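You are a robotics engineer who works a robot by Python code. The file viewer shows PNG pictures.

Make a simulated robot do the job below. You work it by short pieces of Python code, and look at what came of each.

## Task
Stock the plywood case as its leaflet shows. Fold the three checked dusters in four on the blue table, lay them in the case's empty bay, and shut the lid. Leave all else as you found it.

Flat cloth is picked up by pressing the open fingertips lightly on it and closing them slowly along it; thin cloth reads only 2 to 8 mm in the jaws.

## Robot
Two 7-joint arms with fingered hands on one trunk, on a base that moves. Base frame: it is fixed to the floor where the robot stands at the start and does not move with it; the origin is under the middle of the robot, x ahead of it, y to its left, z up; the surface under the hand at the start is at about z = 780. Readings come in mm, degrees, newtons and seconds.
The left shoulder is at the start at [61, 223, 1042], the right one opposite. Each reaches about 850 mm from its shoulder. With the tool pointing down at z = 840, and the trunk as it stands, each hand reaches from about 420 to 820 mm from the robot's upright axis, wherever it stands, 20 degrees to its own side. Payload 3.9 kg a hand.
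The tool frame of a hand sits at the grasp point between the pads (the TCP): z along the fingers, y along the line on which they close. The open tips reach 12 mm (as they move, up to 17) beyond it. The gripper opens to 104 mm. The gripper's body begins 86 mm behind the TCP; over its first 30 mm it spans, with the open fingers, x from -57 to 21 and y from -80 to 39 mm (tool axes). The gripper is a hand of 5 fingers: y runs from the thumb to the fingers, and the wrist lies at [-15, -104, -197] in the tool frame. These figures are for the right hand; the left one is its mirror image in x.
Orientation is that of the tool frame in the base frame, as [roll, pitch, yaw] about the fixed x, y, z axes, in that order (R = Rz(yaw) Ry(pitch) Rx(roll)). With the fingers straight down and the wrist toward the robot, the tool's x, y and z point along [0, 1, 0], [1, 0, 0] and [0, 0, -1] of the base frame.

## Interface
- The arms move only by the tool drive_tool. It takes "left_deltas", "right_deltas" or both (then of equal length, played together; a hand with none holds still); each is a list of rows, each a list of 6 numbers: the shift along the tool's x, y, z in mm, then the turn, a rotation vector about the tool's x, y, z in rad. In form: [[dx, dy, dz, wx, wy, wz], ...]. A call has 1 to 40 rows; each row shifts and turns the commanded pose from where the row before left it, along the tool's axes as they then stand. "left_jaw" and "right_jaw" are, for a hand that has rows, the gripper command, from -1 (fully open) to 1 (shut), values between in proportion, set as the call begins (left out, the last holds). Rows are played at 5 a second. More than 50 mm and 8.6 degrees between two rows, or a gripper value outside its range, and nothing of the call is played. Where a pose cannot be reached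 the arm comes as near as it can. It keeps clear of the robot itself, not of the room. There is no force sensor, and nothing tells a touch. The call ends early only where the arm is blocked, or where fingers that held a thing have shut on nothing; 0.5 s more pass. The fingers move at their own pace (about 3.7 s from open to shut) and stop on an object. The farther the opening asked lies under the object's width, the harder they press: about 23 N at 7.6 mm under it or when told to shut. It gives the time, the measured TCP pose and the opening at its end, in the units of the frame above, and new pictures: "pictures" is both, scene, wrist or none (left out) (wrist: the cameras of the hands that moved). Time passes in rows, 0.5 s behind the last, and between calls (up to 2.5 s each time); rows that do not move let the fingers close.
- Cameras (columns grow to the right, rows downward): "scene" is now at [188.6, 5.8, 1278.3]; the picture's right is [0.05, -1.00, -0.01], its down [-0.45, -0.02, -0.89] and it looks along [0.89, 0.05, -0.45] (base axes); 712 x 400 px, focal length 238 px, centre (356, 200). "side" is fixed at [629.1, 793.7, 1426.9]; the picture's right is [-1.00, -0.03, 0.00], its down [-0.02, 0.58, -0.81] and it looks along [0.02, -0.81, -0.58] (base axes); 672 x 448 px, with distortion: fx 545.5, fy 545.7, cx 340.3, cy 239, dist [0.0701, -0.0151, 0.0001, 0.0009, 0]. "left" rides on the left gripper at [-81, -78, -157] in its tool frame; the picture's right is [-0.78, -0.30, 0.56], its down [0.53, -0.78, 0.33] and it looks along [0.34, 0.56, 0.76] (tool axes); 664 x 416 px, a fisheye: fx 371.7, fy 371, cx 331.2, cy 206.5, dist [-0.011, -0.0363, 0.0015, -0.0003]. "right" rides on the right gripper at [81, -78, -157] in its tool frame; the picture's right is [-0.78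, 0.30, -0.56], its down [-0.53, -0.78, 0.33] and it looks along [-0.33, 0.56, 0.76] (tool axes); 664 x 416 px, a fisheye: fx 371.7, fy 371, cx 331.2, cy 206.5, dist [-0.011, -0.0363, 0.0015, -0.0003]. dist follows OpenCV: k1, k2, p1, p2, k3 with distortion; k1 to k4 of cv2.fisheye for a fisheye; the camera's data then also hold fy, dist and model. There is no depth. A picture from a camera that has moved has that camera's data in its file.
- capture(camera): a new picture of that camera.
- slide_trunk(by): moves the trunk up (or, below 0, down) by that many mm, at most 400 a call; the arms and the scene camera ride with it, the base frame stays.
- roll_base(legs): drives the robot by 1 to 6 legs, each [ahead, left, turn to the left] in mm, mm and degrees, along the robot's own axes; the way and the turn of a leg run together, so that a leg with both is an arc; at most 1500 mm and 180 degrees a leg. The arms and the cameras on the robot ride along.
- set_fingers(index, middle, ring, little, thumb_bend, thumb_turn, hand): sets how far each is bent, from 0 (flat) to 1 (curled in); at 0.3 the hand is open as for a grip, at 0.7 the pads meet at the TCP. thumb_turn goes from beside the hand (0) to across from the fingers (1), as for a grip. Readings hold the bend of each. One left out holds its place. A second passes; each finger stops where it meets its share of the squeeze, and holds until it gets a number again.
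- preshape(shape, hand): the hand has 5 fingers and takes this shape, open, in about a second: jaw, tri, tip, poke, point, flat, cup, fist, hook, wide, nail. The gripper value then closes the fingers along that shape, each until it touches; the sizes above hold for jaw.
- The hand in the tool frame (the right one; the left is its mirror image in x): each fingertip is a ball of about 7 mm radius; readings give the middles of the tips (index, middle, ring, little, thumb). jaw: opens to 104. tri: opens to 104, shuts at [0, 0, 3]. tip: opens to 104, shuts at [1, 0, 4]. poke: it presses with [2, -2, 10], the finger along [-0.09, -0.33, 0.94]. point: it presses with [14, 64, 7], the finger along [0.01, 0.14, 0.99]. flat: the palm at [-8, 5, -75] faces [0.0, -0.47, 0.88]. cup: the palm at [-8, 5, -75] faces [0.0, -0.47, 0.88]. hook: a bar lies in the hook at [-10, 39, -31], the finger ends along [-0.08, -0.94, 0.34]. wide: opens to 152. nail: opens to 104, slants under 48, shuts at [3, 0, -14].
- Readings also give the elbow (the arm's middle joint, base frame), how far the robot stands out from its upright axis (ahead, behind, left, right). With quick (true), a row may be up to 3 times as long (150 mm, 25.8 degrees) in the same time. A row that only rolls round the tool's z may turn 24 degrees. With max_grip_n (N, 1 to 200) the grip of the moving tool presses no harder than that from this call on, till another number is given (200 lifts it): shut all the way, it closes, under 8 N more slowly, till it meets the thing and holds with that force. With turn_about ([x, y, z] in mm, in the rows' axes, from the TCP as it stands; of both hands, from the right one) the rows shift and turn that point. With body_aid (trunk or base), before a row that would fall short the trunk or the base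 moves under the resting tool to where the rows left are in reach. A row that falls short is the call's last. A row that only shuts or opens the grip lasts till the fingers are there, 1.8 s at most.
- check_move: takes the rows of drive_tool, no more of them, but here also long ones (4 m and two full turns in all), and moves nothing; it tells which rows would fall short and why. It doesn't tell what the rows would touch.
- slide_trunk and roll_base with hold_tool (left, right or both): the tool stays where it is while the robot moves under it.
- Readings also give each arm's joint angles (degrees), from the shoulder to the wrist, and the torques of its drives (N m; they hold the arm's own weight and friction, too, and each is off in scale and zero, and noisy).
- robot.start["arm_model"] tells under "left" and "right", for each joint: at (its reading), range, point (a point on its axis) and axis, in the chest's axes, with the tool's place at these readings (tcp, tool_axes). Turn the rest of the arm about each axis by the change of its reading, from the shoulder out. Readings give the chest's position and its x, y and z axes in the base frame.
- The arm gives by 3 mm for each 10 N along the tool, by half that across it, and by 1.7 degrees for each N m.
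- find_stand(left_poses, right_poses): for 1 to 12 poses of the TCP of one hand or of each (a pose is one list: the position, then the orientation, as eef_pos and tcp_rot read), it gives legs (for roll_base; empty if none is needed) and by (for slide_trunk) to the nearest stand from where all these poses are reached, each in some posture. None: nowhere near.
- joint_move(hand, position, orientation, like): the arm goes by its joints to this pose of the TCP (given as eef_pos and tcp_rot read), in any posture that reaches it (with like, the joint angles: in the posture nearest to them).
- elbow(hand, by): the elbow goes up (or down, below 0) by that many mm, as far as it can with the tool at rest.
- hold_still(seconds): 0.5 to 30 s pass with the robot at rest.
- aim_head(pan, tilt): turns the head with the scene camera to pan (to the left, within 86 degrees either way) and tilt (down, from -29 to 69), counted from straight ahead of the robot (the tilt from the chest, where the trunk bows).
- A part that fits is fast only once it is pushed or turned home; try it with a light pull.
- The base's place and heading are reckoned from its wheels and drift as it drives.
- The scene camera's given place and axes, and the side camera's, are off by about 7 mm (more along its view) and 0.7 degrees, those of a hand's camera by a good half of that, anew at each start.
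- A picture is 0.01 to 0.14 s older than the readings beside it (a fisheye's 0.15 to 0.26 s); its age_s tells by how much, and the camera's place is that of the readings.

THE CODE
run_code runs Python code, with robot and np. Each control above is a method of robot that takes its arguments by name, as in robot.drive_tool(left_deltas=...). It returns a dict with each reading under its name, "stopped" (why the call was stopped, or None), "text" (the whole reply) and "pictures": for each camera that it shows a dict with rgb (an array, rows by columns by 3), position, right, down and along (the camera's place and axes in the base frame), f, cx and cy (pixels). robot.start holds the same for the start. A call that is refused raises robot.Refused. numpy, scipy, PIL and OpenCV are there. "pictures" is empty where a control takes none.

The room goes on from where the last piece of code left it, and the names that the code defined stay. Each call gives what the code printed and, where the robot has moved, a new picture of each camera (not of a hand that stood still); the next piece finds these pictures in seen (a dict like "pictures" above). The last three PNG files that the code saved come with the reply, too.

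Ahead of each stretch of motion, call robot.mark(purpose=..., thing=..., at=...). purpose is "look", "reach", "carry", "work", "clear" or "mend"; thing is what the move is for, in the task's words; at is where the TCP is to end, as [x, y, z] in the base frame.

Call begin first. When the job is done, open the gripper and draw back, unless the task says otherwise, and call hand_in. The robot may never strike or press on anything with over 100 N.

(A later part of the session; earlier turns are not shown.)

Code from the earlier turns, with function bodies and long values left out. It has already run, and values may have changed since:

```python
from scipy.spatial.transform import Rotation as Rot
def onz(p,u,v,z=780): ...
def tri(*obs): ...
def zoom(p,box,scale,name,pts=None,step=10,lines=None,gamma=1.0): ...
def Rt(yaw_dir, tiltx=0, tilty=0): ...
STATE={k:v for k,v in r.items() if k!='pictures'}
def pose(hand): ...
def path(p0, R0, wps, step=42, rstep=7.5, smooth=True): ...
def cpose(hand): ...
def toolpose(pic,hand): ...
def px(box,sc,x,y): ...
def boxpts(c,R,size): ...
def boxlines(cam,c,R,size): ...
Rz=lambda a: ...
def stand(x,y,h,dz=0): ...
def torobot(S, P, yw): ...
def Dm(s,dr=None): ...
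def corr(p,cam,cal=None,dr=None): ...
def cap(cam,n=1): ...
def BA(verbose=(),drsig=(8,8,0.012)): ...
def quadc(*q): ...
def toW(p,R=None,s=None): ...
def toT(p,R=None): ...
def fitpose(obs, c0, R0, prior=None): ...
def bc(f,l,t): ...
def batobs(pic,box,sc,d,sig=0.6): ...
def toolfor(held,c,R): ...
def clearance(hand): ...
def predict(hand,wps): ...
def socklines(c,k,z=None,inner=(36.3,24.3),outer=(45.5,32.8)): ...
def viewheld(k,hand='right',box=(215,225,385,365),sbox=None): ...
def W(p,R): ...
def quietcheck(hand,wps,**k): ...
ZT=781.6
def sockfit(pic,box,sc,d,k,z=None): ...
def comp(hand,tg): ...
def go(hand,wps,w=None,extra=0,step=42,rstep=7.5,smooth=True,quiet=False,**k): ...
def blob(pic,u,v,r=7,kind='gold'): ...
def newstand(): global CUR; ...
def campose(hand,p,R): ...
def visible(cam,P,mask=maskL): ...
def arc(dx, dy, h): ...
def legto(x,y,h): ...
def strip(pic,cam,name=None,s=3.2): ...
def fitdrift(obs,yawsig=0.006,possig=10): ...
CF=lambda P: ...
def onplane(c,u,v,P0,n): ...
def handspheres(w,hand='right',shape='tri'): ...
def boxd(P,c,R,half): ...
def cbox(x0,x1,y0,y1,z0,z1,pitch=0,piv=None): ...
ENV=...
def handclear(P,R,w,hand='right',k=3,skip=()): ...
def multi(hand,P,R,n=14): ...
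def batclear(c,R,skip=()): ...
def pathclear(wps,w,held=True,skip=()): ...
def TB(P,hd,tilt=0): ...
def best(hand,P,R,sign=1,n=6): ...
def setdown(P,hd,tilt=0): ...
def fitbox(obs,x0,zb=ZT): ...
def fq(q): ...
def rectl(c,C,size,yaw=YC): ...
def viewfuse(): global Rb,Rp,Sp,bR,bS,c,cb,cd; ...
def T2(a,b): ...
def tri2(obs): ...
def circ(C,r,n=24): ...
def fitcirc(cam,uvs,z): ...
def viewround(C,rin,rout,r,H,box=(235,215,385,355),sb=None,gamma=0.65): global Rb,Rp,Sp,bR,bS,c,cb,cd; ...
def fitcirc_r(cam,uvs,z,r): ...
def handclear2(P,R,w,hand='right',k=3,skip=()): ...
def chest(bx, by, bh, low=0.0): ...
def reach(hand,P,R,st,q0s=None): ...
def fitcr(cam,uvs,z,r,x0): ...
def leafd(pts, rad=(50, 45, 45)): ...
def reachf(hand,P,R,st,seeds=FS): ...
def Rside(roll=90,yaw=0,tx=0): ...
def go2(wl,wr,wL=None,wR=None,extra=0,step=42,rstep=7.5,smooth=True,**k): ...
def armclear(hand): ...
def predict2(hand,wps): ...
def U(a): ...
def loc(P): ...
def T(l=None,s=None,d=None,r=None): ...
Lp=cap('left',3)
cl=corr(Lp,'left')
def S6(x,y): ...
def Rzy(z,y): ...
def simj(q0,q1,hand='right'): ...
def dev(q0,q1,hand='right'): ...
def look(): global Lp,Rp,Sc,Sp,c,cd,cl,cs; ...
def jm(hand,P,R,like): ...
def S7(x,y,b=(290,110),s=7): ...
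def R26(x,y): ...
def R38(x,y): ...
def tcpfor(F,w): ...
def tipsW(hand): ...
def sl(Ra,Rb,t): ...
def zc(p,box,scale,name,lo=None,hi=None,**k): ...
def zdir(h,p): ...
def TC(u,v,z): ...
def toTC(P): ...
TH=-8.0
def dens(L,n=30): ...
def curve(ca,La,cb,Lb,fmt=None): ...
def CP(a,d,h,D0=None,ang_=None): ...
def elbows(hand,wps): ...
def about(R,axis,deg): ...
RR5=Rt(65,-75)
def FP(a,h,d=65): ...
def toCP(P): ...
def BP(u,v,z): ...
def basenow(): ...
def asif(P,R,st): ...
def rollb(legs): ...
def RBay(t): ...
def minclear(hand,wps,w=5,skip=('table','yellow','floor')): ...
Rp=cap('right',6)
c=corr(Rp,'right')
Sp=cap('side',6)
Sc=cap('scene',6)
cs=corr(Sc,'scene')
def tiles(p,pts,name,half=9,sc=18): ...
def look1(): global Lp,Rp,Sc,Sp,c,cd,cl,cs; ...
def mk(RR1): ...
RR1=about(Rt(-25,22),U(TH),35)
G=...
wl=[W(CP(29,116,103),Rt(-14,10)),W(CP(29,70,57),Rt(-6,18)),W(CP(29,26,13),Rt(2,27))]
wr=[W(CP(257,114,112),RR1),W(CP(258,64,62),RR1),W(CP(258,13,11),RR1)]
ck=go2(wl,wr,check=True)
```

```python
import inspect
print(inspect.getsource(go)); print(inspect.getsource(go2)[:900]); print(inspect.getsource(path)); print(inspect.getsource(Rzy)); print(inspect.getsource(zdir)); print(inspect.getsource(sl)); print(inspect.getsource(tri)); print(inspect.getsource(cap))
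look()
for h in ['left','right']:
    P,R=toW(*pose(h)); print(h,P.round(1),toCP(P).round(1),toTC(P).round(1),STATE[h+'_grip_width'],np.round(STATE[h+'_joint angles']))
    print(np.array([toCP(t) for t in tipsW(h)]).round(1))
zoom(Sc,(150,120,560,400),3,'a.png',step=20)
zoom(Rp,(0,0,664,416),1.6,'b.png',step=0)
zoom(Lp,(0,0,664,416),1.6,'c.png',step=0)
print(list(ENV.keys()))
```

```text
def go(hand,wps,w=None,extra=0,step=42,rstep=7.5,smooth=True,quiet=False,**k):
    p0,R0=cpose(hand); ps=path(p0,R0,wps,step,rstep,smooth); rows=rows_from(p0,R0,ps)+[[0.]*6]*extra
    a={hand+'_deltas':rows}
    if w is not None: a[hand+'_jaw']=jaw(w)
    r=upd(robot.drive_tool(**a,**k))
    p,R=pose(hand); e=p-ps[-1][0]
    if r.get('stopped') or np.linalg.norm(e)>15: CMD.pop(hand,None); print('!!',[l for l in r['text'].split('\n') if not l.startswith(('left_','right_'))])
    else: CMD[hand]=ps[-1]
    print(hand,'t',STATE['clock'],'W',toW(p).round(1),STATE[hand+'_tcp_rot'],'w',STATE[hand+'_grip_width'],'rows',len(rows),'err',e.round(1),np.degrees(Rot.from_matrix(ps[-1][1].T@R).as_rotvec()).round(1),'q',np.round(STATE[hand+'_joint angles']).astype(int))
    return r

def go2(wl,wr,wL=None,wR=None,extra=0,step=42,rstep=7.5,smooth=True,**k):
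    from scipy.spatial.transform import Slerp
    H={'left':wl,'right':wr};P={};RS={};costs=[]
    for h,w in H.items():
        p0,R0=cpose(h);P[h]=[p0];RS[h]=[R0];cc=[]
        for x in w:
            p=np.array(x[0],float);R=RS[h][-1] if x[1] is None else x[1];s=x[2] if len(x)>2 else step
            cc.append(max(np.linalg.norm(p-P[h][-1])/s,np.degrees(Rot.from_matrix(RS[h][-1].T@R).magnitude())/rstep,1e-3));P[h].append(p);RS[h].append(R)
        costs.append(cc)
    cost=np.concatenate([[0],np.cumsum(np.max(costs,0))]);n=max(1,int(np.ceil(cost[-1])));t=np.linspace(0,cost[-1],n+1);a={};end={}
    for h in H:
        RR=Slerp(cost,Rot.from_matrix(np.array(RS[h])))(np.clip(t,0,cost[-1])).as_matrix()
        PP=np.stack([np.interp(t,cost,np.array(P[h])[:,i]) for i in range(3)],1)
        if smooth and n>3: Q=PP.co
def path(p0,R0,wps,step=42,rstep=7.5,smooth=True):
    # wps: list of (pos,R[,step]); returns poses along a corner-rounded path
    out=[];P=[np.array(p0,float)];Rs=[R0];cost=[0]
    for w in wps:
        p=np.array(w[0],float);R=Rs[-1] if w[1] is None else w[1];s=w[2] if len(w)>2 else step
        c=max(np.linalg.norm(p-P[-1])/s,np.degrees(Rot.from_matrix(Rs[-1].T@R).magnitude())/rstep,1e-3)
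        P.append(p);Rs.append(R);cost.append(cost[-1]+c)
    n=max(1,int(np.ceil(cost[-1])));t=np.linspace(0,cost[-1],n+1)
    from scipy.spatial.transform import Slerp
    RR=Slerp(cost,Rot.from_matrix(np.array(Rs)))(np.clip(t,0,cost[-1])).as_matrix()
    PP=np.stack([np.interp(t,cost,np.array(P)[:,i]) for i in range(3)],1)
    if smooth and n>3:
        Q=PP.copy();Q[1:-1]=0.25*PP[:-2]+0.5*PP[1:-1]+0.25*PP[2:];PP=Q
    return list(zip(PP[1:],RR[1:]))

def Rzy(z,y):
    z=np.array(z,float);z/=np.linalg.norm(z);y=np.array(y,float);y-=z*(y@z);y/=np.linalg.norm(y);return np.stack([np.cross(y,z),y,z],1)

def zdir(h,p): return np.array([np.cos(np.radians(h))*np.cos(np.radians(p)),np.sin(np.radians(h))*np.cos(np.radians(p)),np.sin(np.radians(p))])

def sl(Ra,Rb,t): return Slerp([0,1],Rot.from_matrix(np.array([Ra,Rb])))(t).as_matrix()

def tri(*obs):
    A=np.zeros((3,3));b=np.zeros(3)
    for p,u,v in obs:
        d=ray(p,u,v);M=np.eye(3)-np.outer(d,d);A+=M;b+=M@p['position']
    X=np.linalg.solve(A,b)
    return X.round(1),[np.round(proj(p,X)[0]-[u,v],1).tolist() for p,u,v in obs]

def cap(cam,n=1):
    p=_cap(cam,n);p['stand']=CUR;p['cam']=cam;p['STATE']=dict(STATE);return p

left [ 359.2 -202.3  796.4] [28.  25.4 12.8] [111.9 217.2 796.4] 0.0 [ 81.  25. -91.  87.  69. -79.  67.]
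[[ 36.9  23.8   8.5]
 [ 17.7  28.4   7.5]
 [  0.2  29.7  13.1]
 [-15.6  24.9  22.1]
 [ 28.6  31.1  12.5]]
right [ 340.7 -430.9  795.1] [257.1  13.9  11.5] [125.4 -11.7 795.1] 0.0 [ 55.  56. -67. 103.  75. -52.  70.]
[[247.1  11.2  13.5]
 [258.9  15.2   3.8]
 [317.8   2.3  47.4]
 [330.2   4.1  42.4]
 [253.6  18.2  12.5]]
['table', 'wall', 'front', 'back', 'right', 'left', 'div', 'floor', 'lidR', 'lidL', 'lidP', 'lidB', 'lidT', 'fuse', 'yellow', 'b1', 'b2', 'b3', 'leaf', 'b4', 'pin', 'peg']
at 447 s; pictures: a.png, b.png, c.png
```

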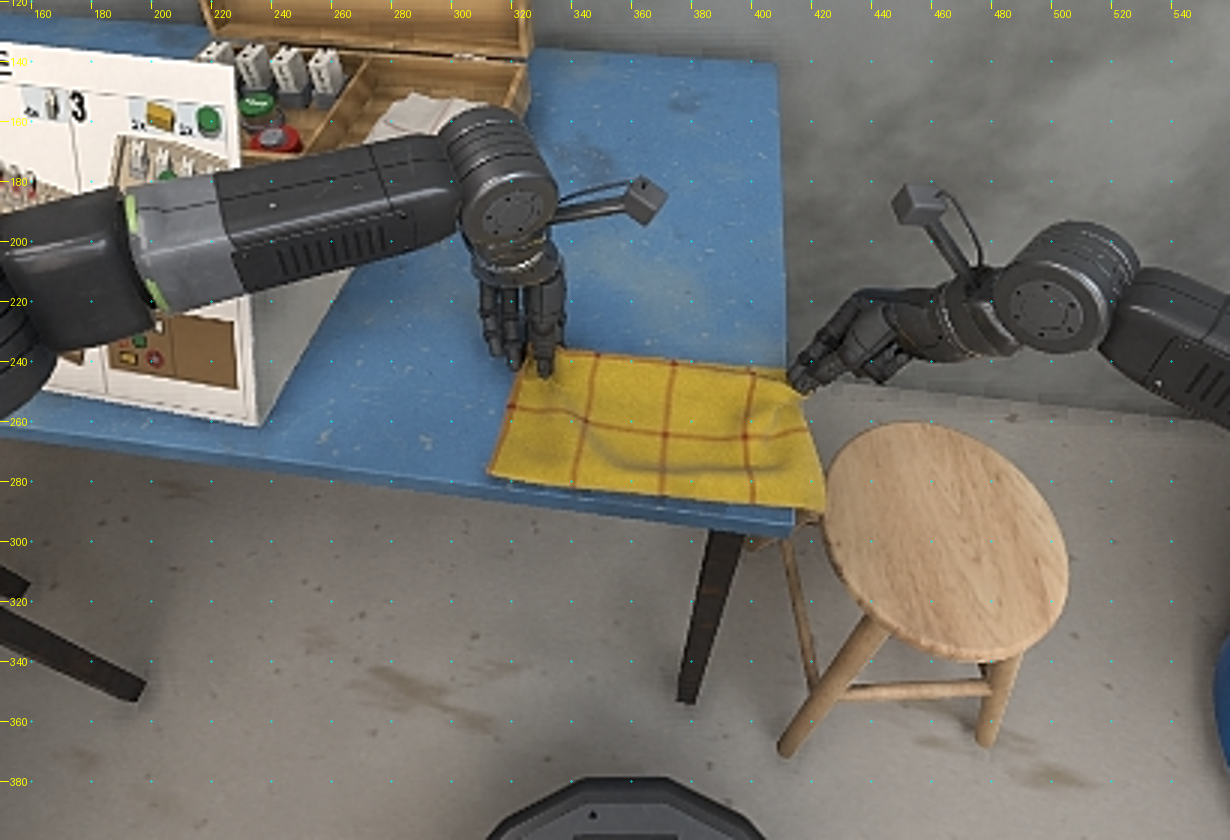

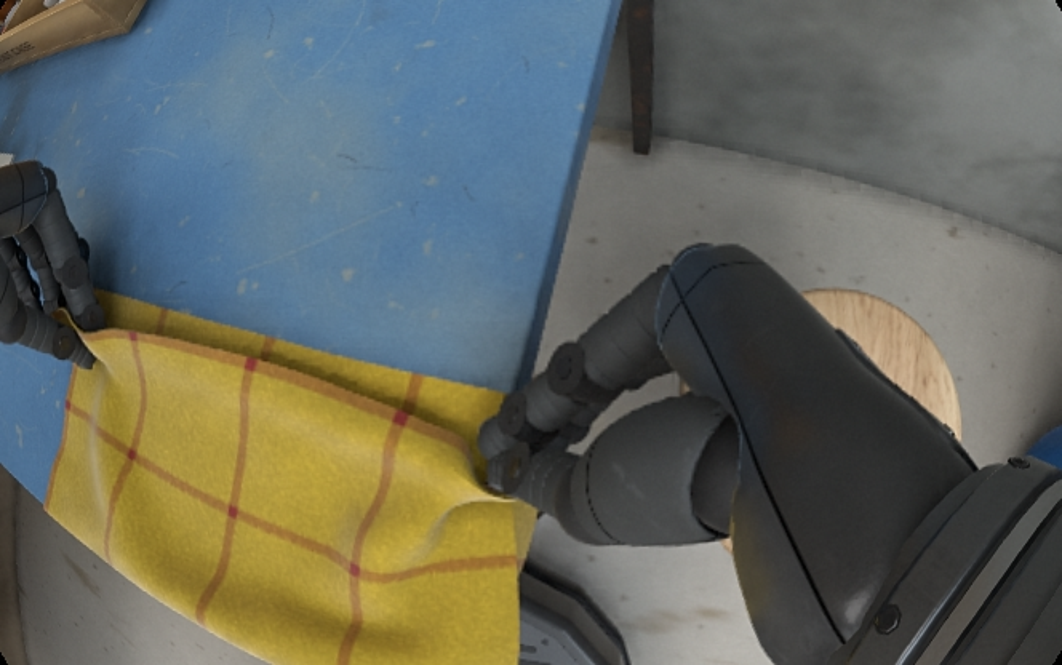

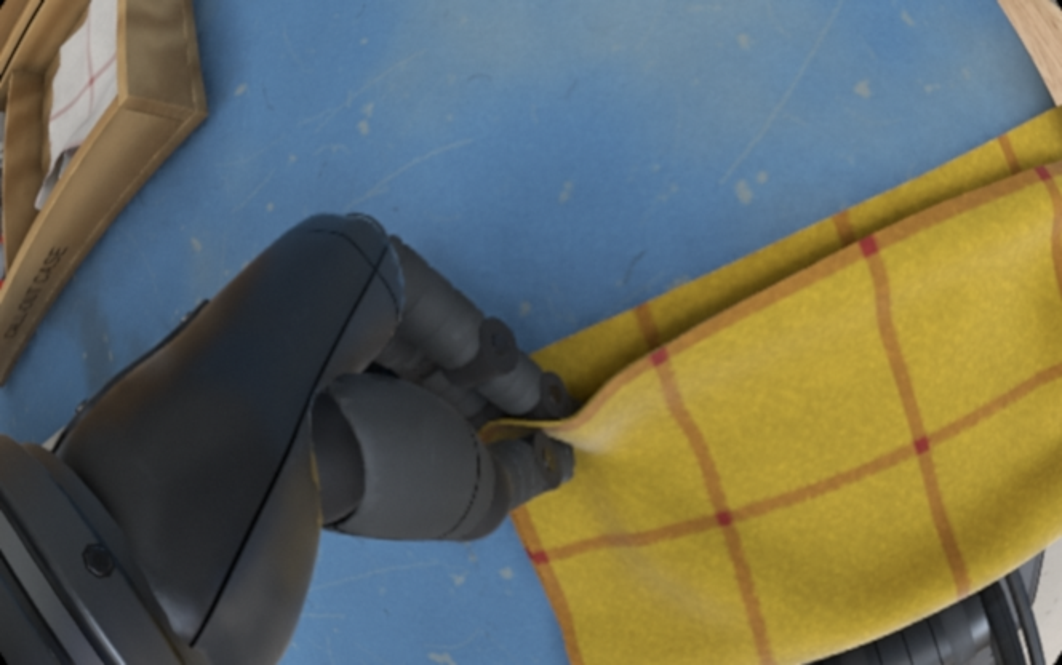

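```python
RL1=Rt(2,27)
print(toW(*cpose('left'))[0].round(1), toW(*cpose('right'))[0].round(1))
robot.mark(purpose='clear',thing='yellow duster',at=list(map(float,toT(CP(10,-14,26)))))
r=go2([W(CP(29,23,17),RL1)],[W(CP(259,12,12),RR1)],wL=16,wR=18,extra=3)
look1()
zoom(Rp,(0,100,664,416),1.8,'b.png',step=0)
zoom(Lp,(0,100,664,416),1.8,'c.png',step=0)
zoom(Sc,(290,215,450,305),7,'a.png',step=20)
for h in ['left','right']: print(np.array([toCP(t) for t in tipsW(h)]).round(1))
```

```text
[ 358.5 -203.2  796.6] [ 341.5 -431.9  794.6]
left t 448.6 W [ 362.3 -203.1  800.1] w 17.2 rows 4 err [ 0.8  0.4 -0.5] [ 0.2 -0.2  0.1] q [ 82  24 -90  87  70 -80  66]
right t 448.6 W [ 341.7 -431.4  796.5] w 18.4 rows 4 err [-0.6  1.6  0.9] [ 0.  -0.1  0.1] q [ 55  56 -67 103  75 -52  70]
[[ 32.2   9.5   6.3]
 [ 15.7  12.4   5.9]
 [ -1.7  13.1   8.3]
 [-18.    8.   18.8]
 [ 31.8  38.2  21.5]]
[[247.5  -2.9   7.4]
 [262.5   1.1  -3.1]
 [311.8   7.2  41.6]
 [325.    9.1  39.5]
 [256.1  28.2  18.2]]
at 449 s; pictures: scene, right, left, side, b.png, c.png, a.png
```

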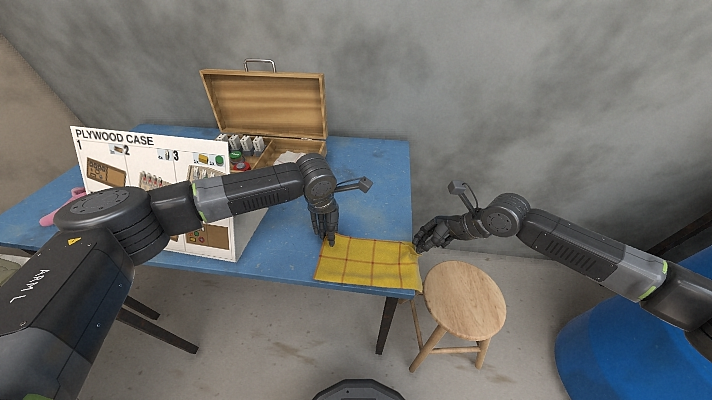

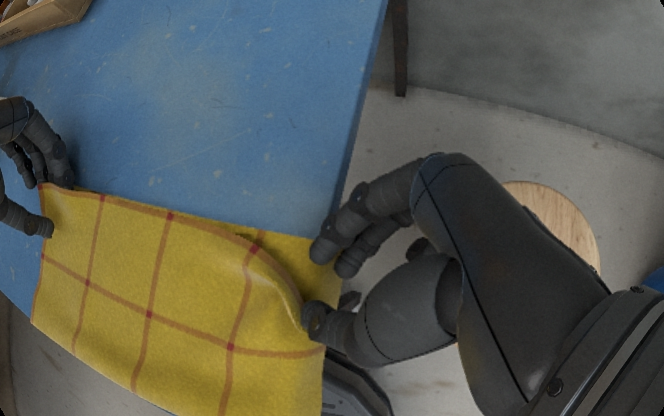

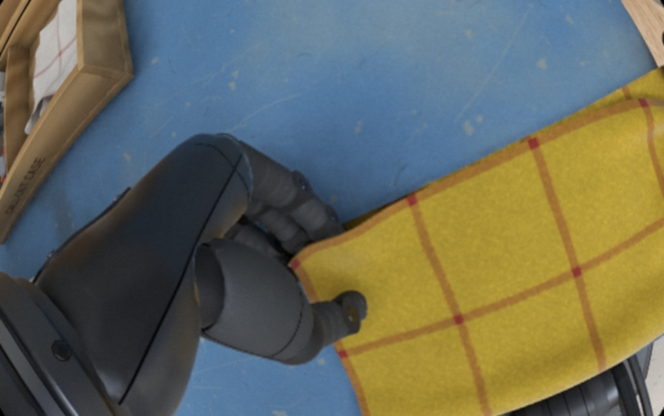

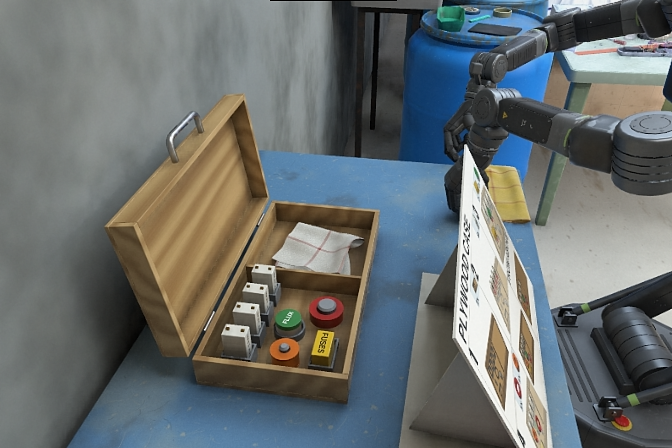

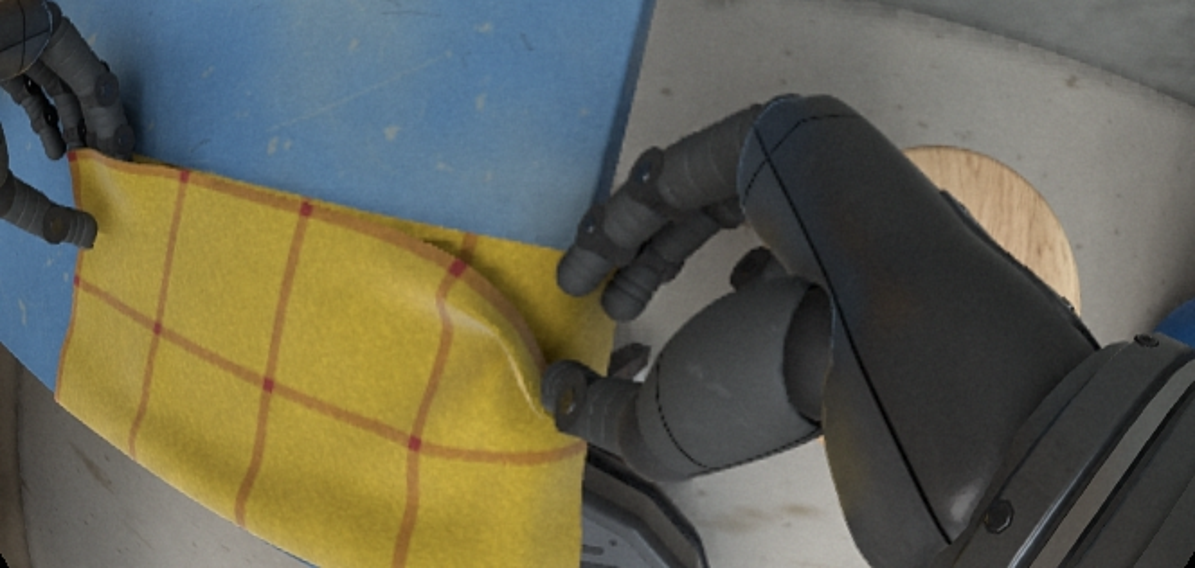

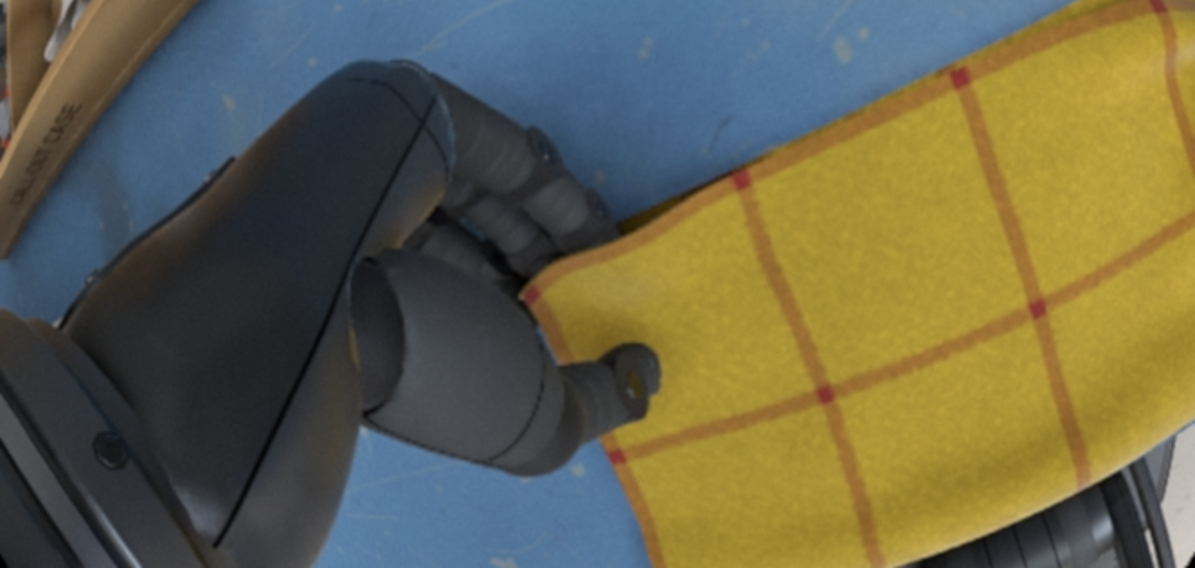

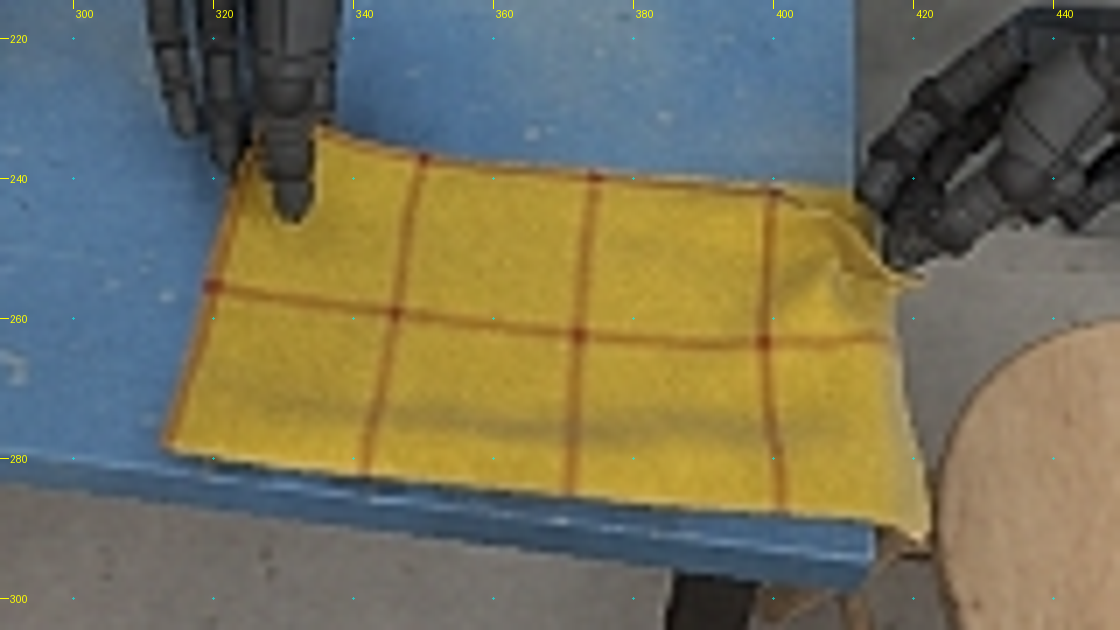

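```python
look()
zoom(Rp,(220,215,380,375),6,'b.png',step=20,gamma=0.8)
zoom(Sc,(390,225,445,285),16,'a.png',step=10,gamma=0.8)
zoom(Lp,(564,40,664,200),6,'c.png',step=20)
```

```text
at 449 s; pictures: b.png, a.png, c.png
```

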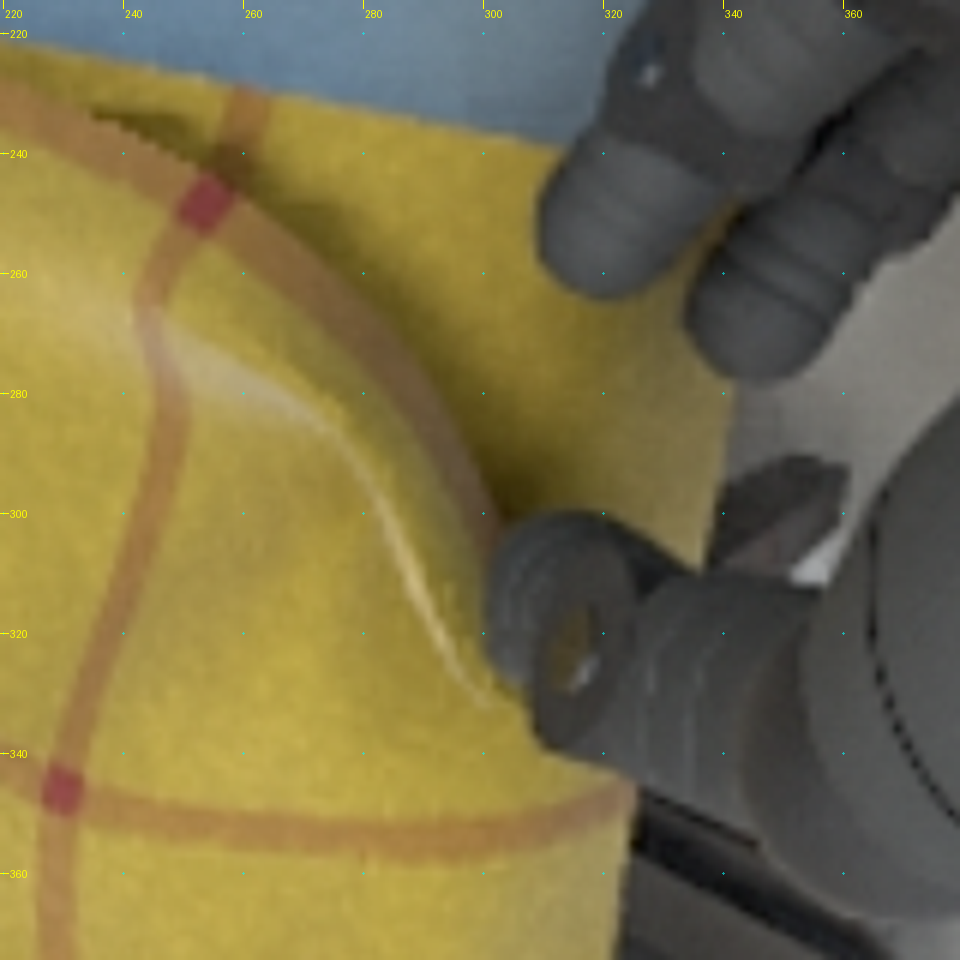

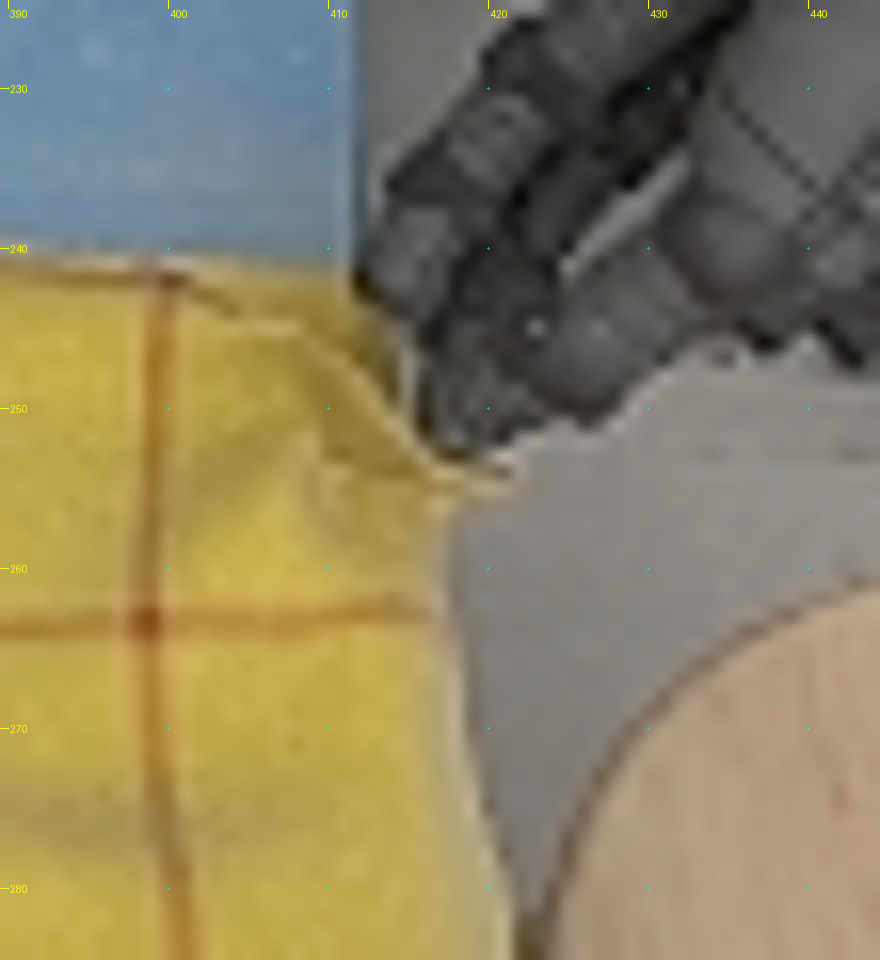

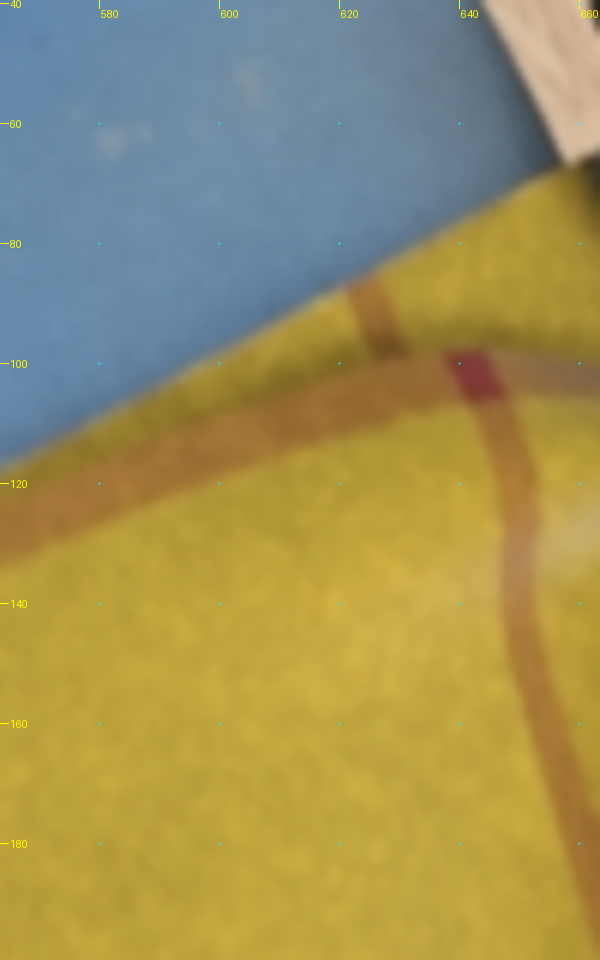

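```python
wl=[W(CP(12,-12,26),RL1)+(16,),W(CP(-22,-12,75),Rt(3,20)),W([285,-20,915],Rt(4,8)),W([248,72,955],Rt(5,0))]
RR2=sl(RR1,RR5,0.15)
wr=[W(CP(272,-6,20),RR1)+(12,),W(CP(300,-2,32),RR2),W(CP(320,10,34),sl(RR1,RR5,0.25)),W(CP(335,25,30),sl(RR1,RR5,0.35))]
print(go2(wl,wr,check=True)); print(minclear('left',wl,16))
print(np.degrees(Rot.from_matrix(RR1.T@RR5).magnitude()))
```

```text
every row is in reach
[('leaf', 46.8), ('front', 112.6), ('right', 112.6), ('div', 253.3), ('back', 313.5)]
112.91027914883156
at 449 s; pictures: scene, side
```

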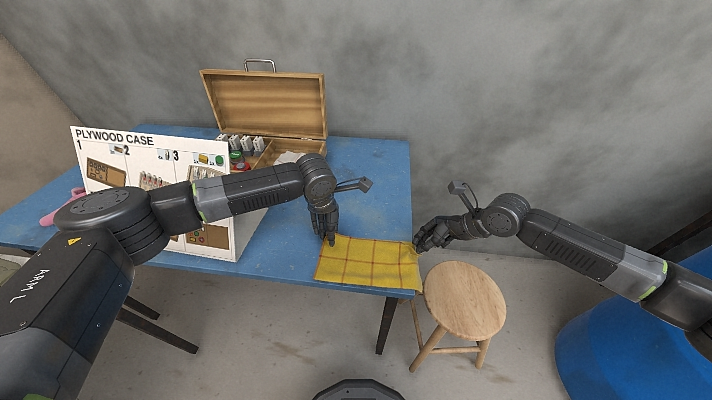

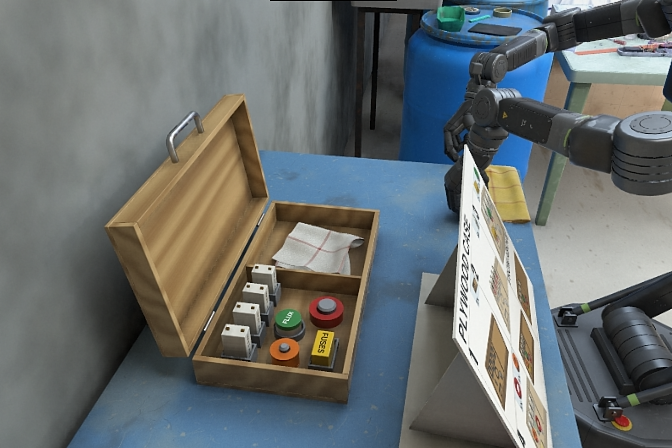

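```python
robot.mark(purpose='clear',thing='yellow duster',at=list(map(float,toT([248,72,955]))))
r=go2(wl,wr)
look()
zoom(Sc,(290,215,450,305),7,'a.png',step=20)
zoom(Rp,(0,0,664,416),1.8,'b.png',step=0)
```

```text
left t 452.7 W [248.8  73.1 953.6] w 17.2 rows 12 err [ 0.8  1.1 -1.4] [0.1 0.1 0.2] q [ 91  91 -81 136  64 -71  55]
right t 452.7 W [ 317.9 -504.7  815. ] w 18.4 rows 12 err [-1.5  2.1  1.4] [-0.  -0.3  0. ] q [ 31  75 -56 110 110 -11   4]
at 453 s; pictures: scene, right, left, side, a.png, b.png
```

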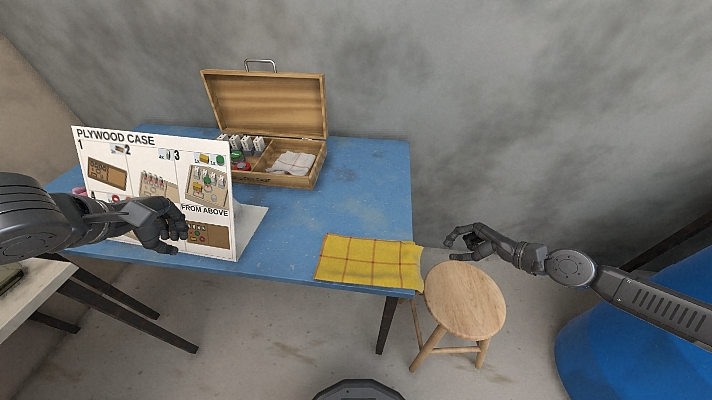

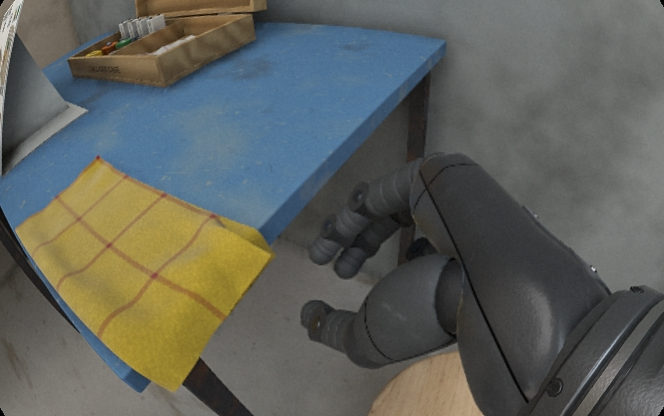

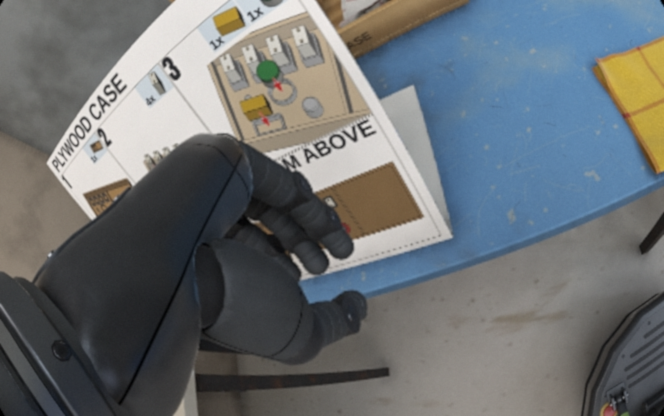

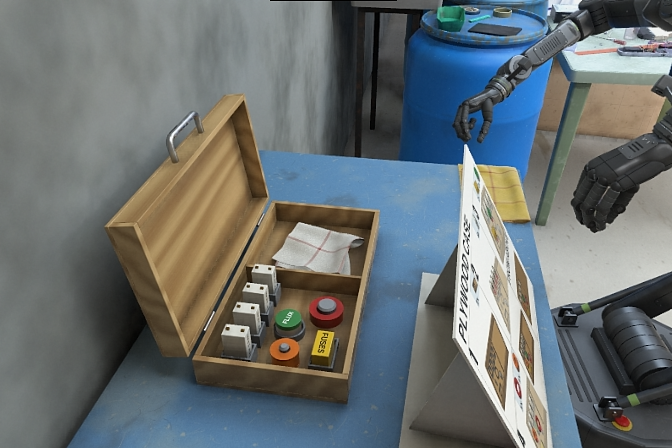

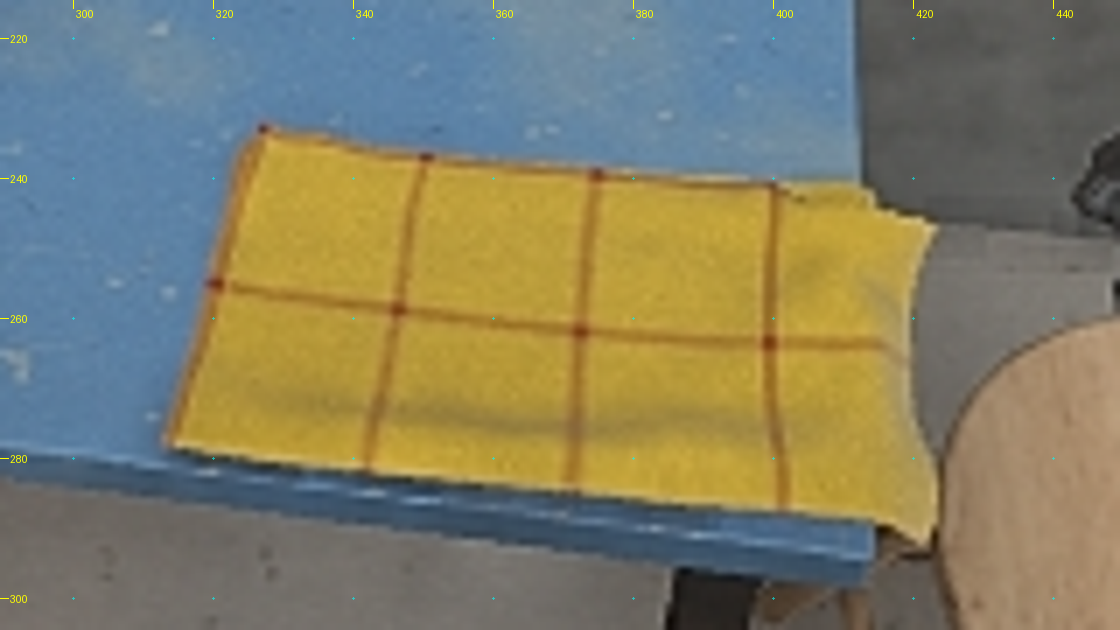

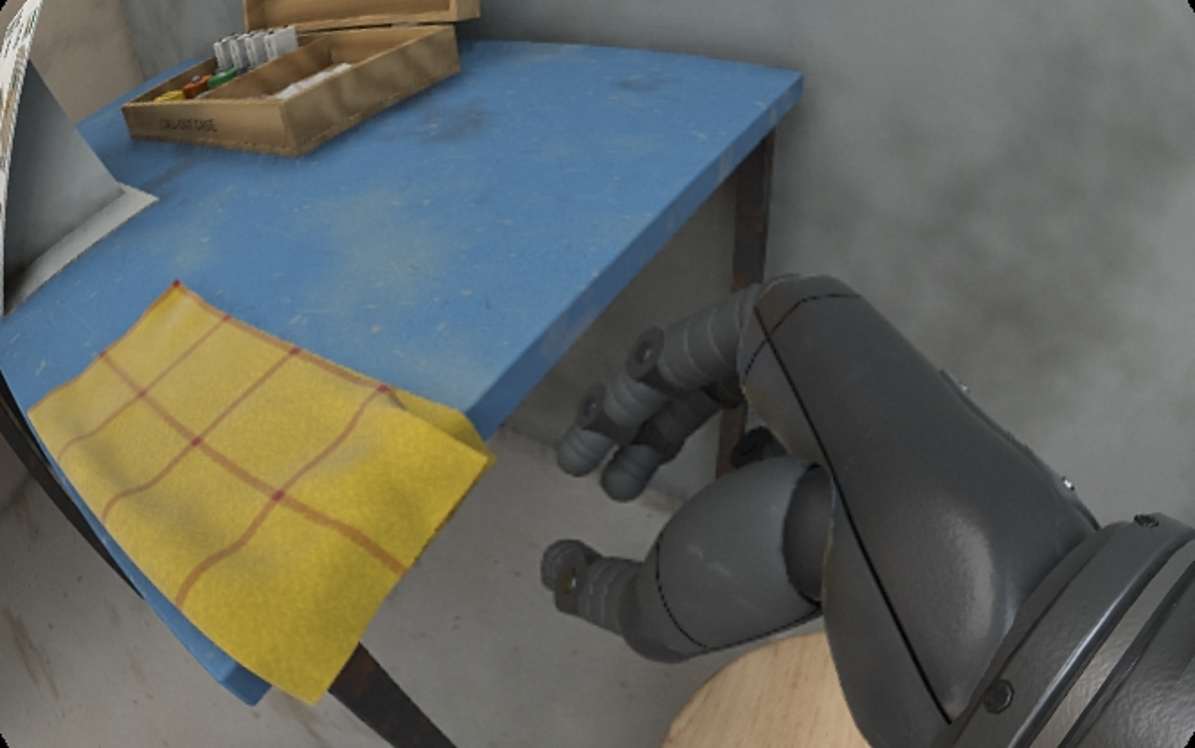

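```python
zoom(Rp,(170,185,300,335),7,'b.png',step=10)
zoom(Sp,(440,150,540,230),10,'c.png',step=10)
zoom(Sc,(390,230,430,300),14,'a.png',step=10)
```

```text
at 453 s; pictures: b.png, c.png, a.png
```

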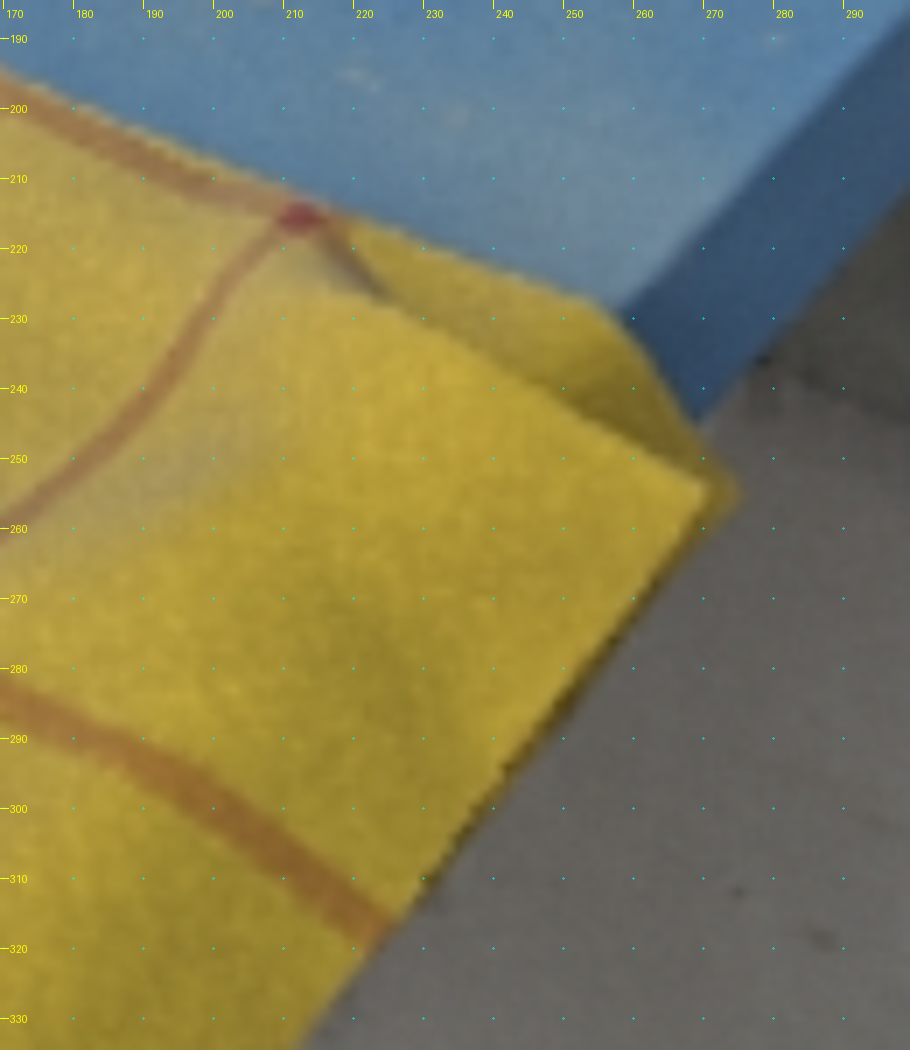

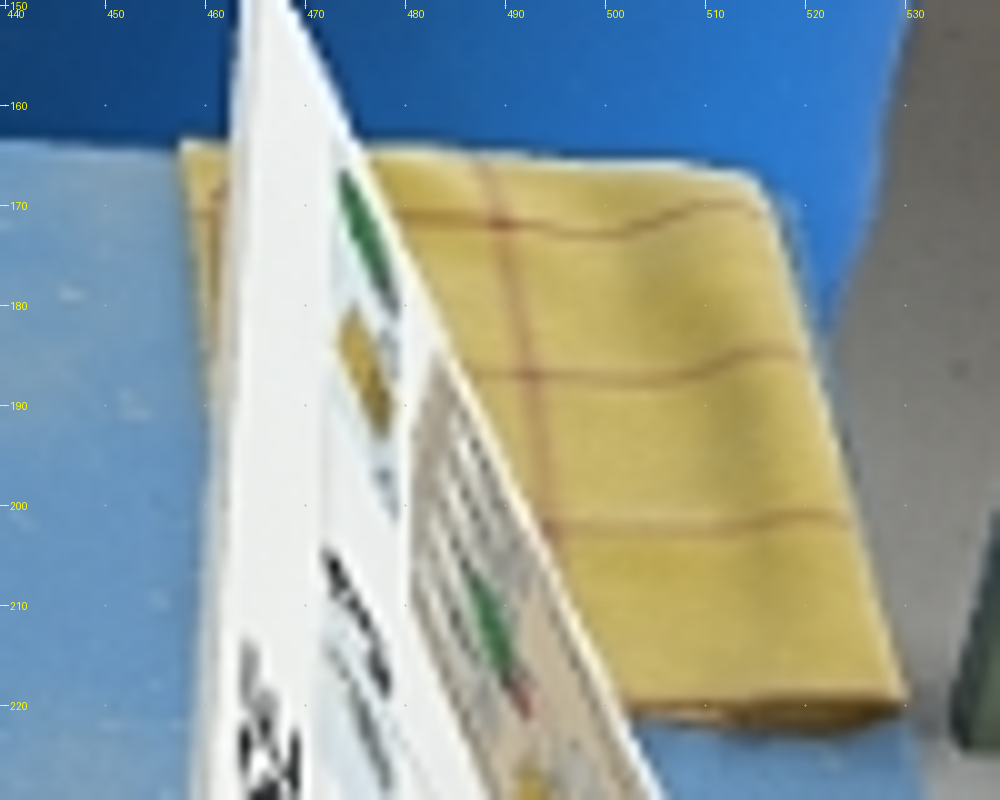

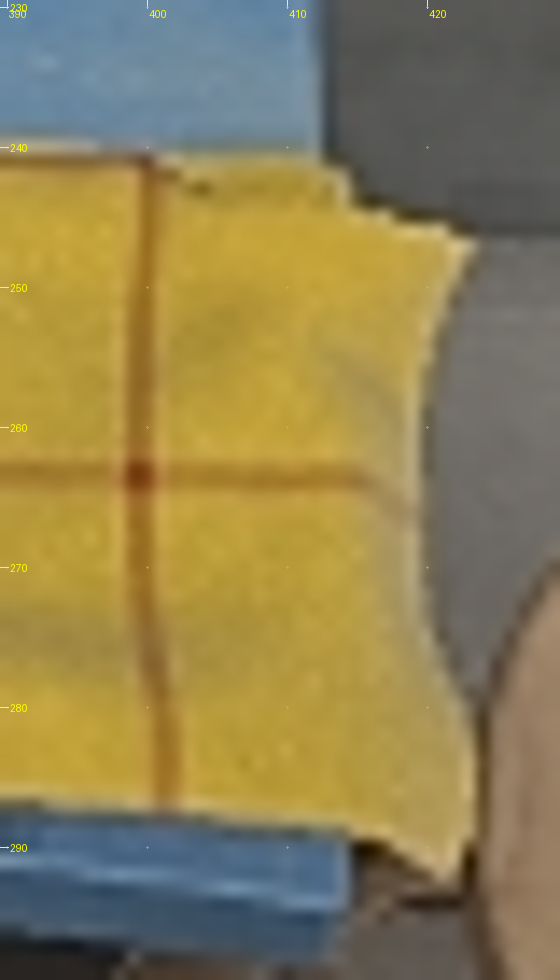

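```python
zoom(Rp,(0,140,300,400),4,'b.png',step=20)
for n,a,b in [('upcorner',(423,246.5),(270,254)),('mid edge',(419.3,266),(224,319)),('x34',(399.3,263.4),(154,275)),('far34',(400,241),(212,215.5)),('far24',(374.8,239.5),(163,195)),('far14',(350.3,237),(126,177)),('far0',(327.2,233),(98,158)),('mid2',(372.5,261.8),(109,245)),('near r',(421.5,292),(173,391))]:
    X,e=tri((cs,*a),(c,*b)); print(n,toTC(X).round(1),toCP(X).round(1),e)
print(toTC(onz(cs,313.3,278.3,785)).round(1),toTC(onz(cs,324.5,234,783)).round(1),toTC(onz(cs,412,240.5,783)).round(1))
print(STATE['right_fingertips'])
print(RR5.round(2), [ (RR5@np.array(t)).round(0) for t in [[6,35,3],[0,-36,2]]])
```

```text
upcorner [133.4 -26.1 783.4] [ 2.716e+02  5.900e+00 -2.000e-01] [[-0.0, -0.1], [-0.2, 0.5]]
mid edge [ 83.6 -18.2 763. ] [263.2  55.7 -20.6] [[0.1, 0.5], [0.3, -1.8]]
x34 [ 73.3  36.5 785. ] [208.4  65.5   1.4] [[-0.0, -0.1], [-0.1, 0.5]]
far34 [139.3  35.9 788.2] [209.6  -0.5   4.6] [[0.0, -0.1], [-0.1, 0.2]]
far24 [138.5 104.2 783.7] [ 1.413e+02 -3.000e-01  1.000e-01] [[0.0, -0.2], [-0.2, 0.5]]
far14 [137.7 172.6 783.5] [72.9 -0.1 -0.1] [[0.0, -0.1], [-0.1, 0.2]]
far0 [137.5 237.7 790.8] [ 7.8 -0.5  7.2] [[0.0, -0.1], [-0.1, 0.3]]
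mid2 [ 70.2 104.3 782.2] [140.6  68.   -1.4] [[-0.0, -0.1], [-0.1, 0.4]]
near r [ 19.2 -21.3 756.6] [265.7 120.1 -27. ] [[-0.1, -0.2], [-0.0, 0.7]]
[  4.7 242.7 785. ] [138.2 246.4 783. ] [148.8   2.7 783. ]
[[9.6, 16.4, 4.5], [-9.1, 17.9, 3.9], [-25.1, -7.4, -55.8], [-36.9, -9.0, -62.1], [-0.6, -16.1, 2.6]]
[[-0.91  0.11  0.41]
 [ 0.42  0.23  0.88]
 [ 0.    0.97 -0.26]] [array([-0., 13., 33.]), array([ -3.,  -7., -35.])]
at 453 s; pictures: b.png
```

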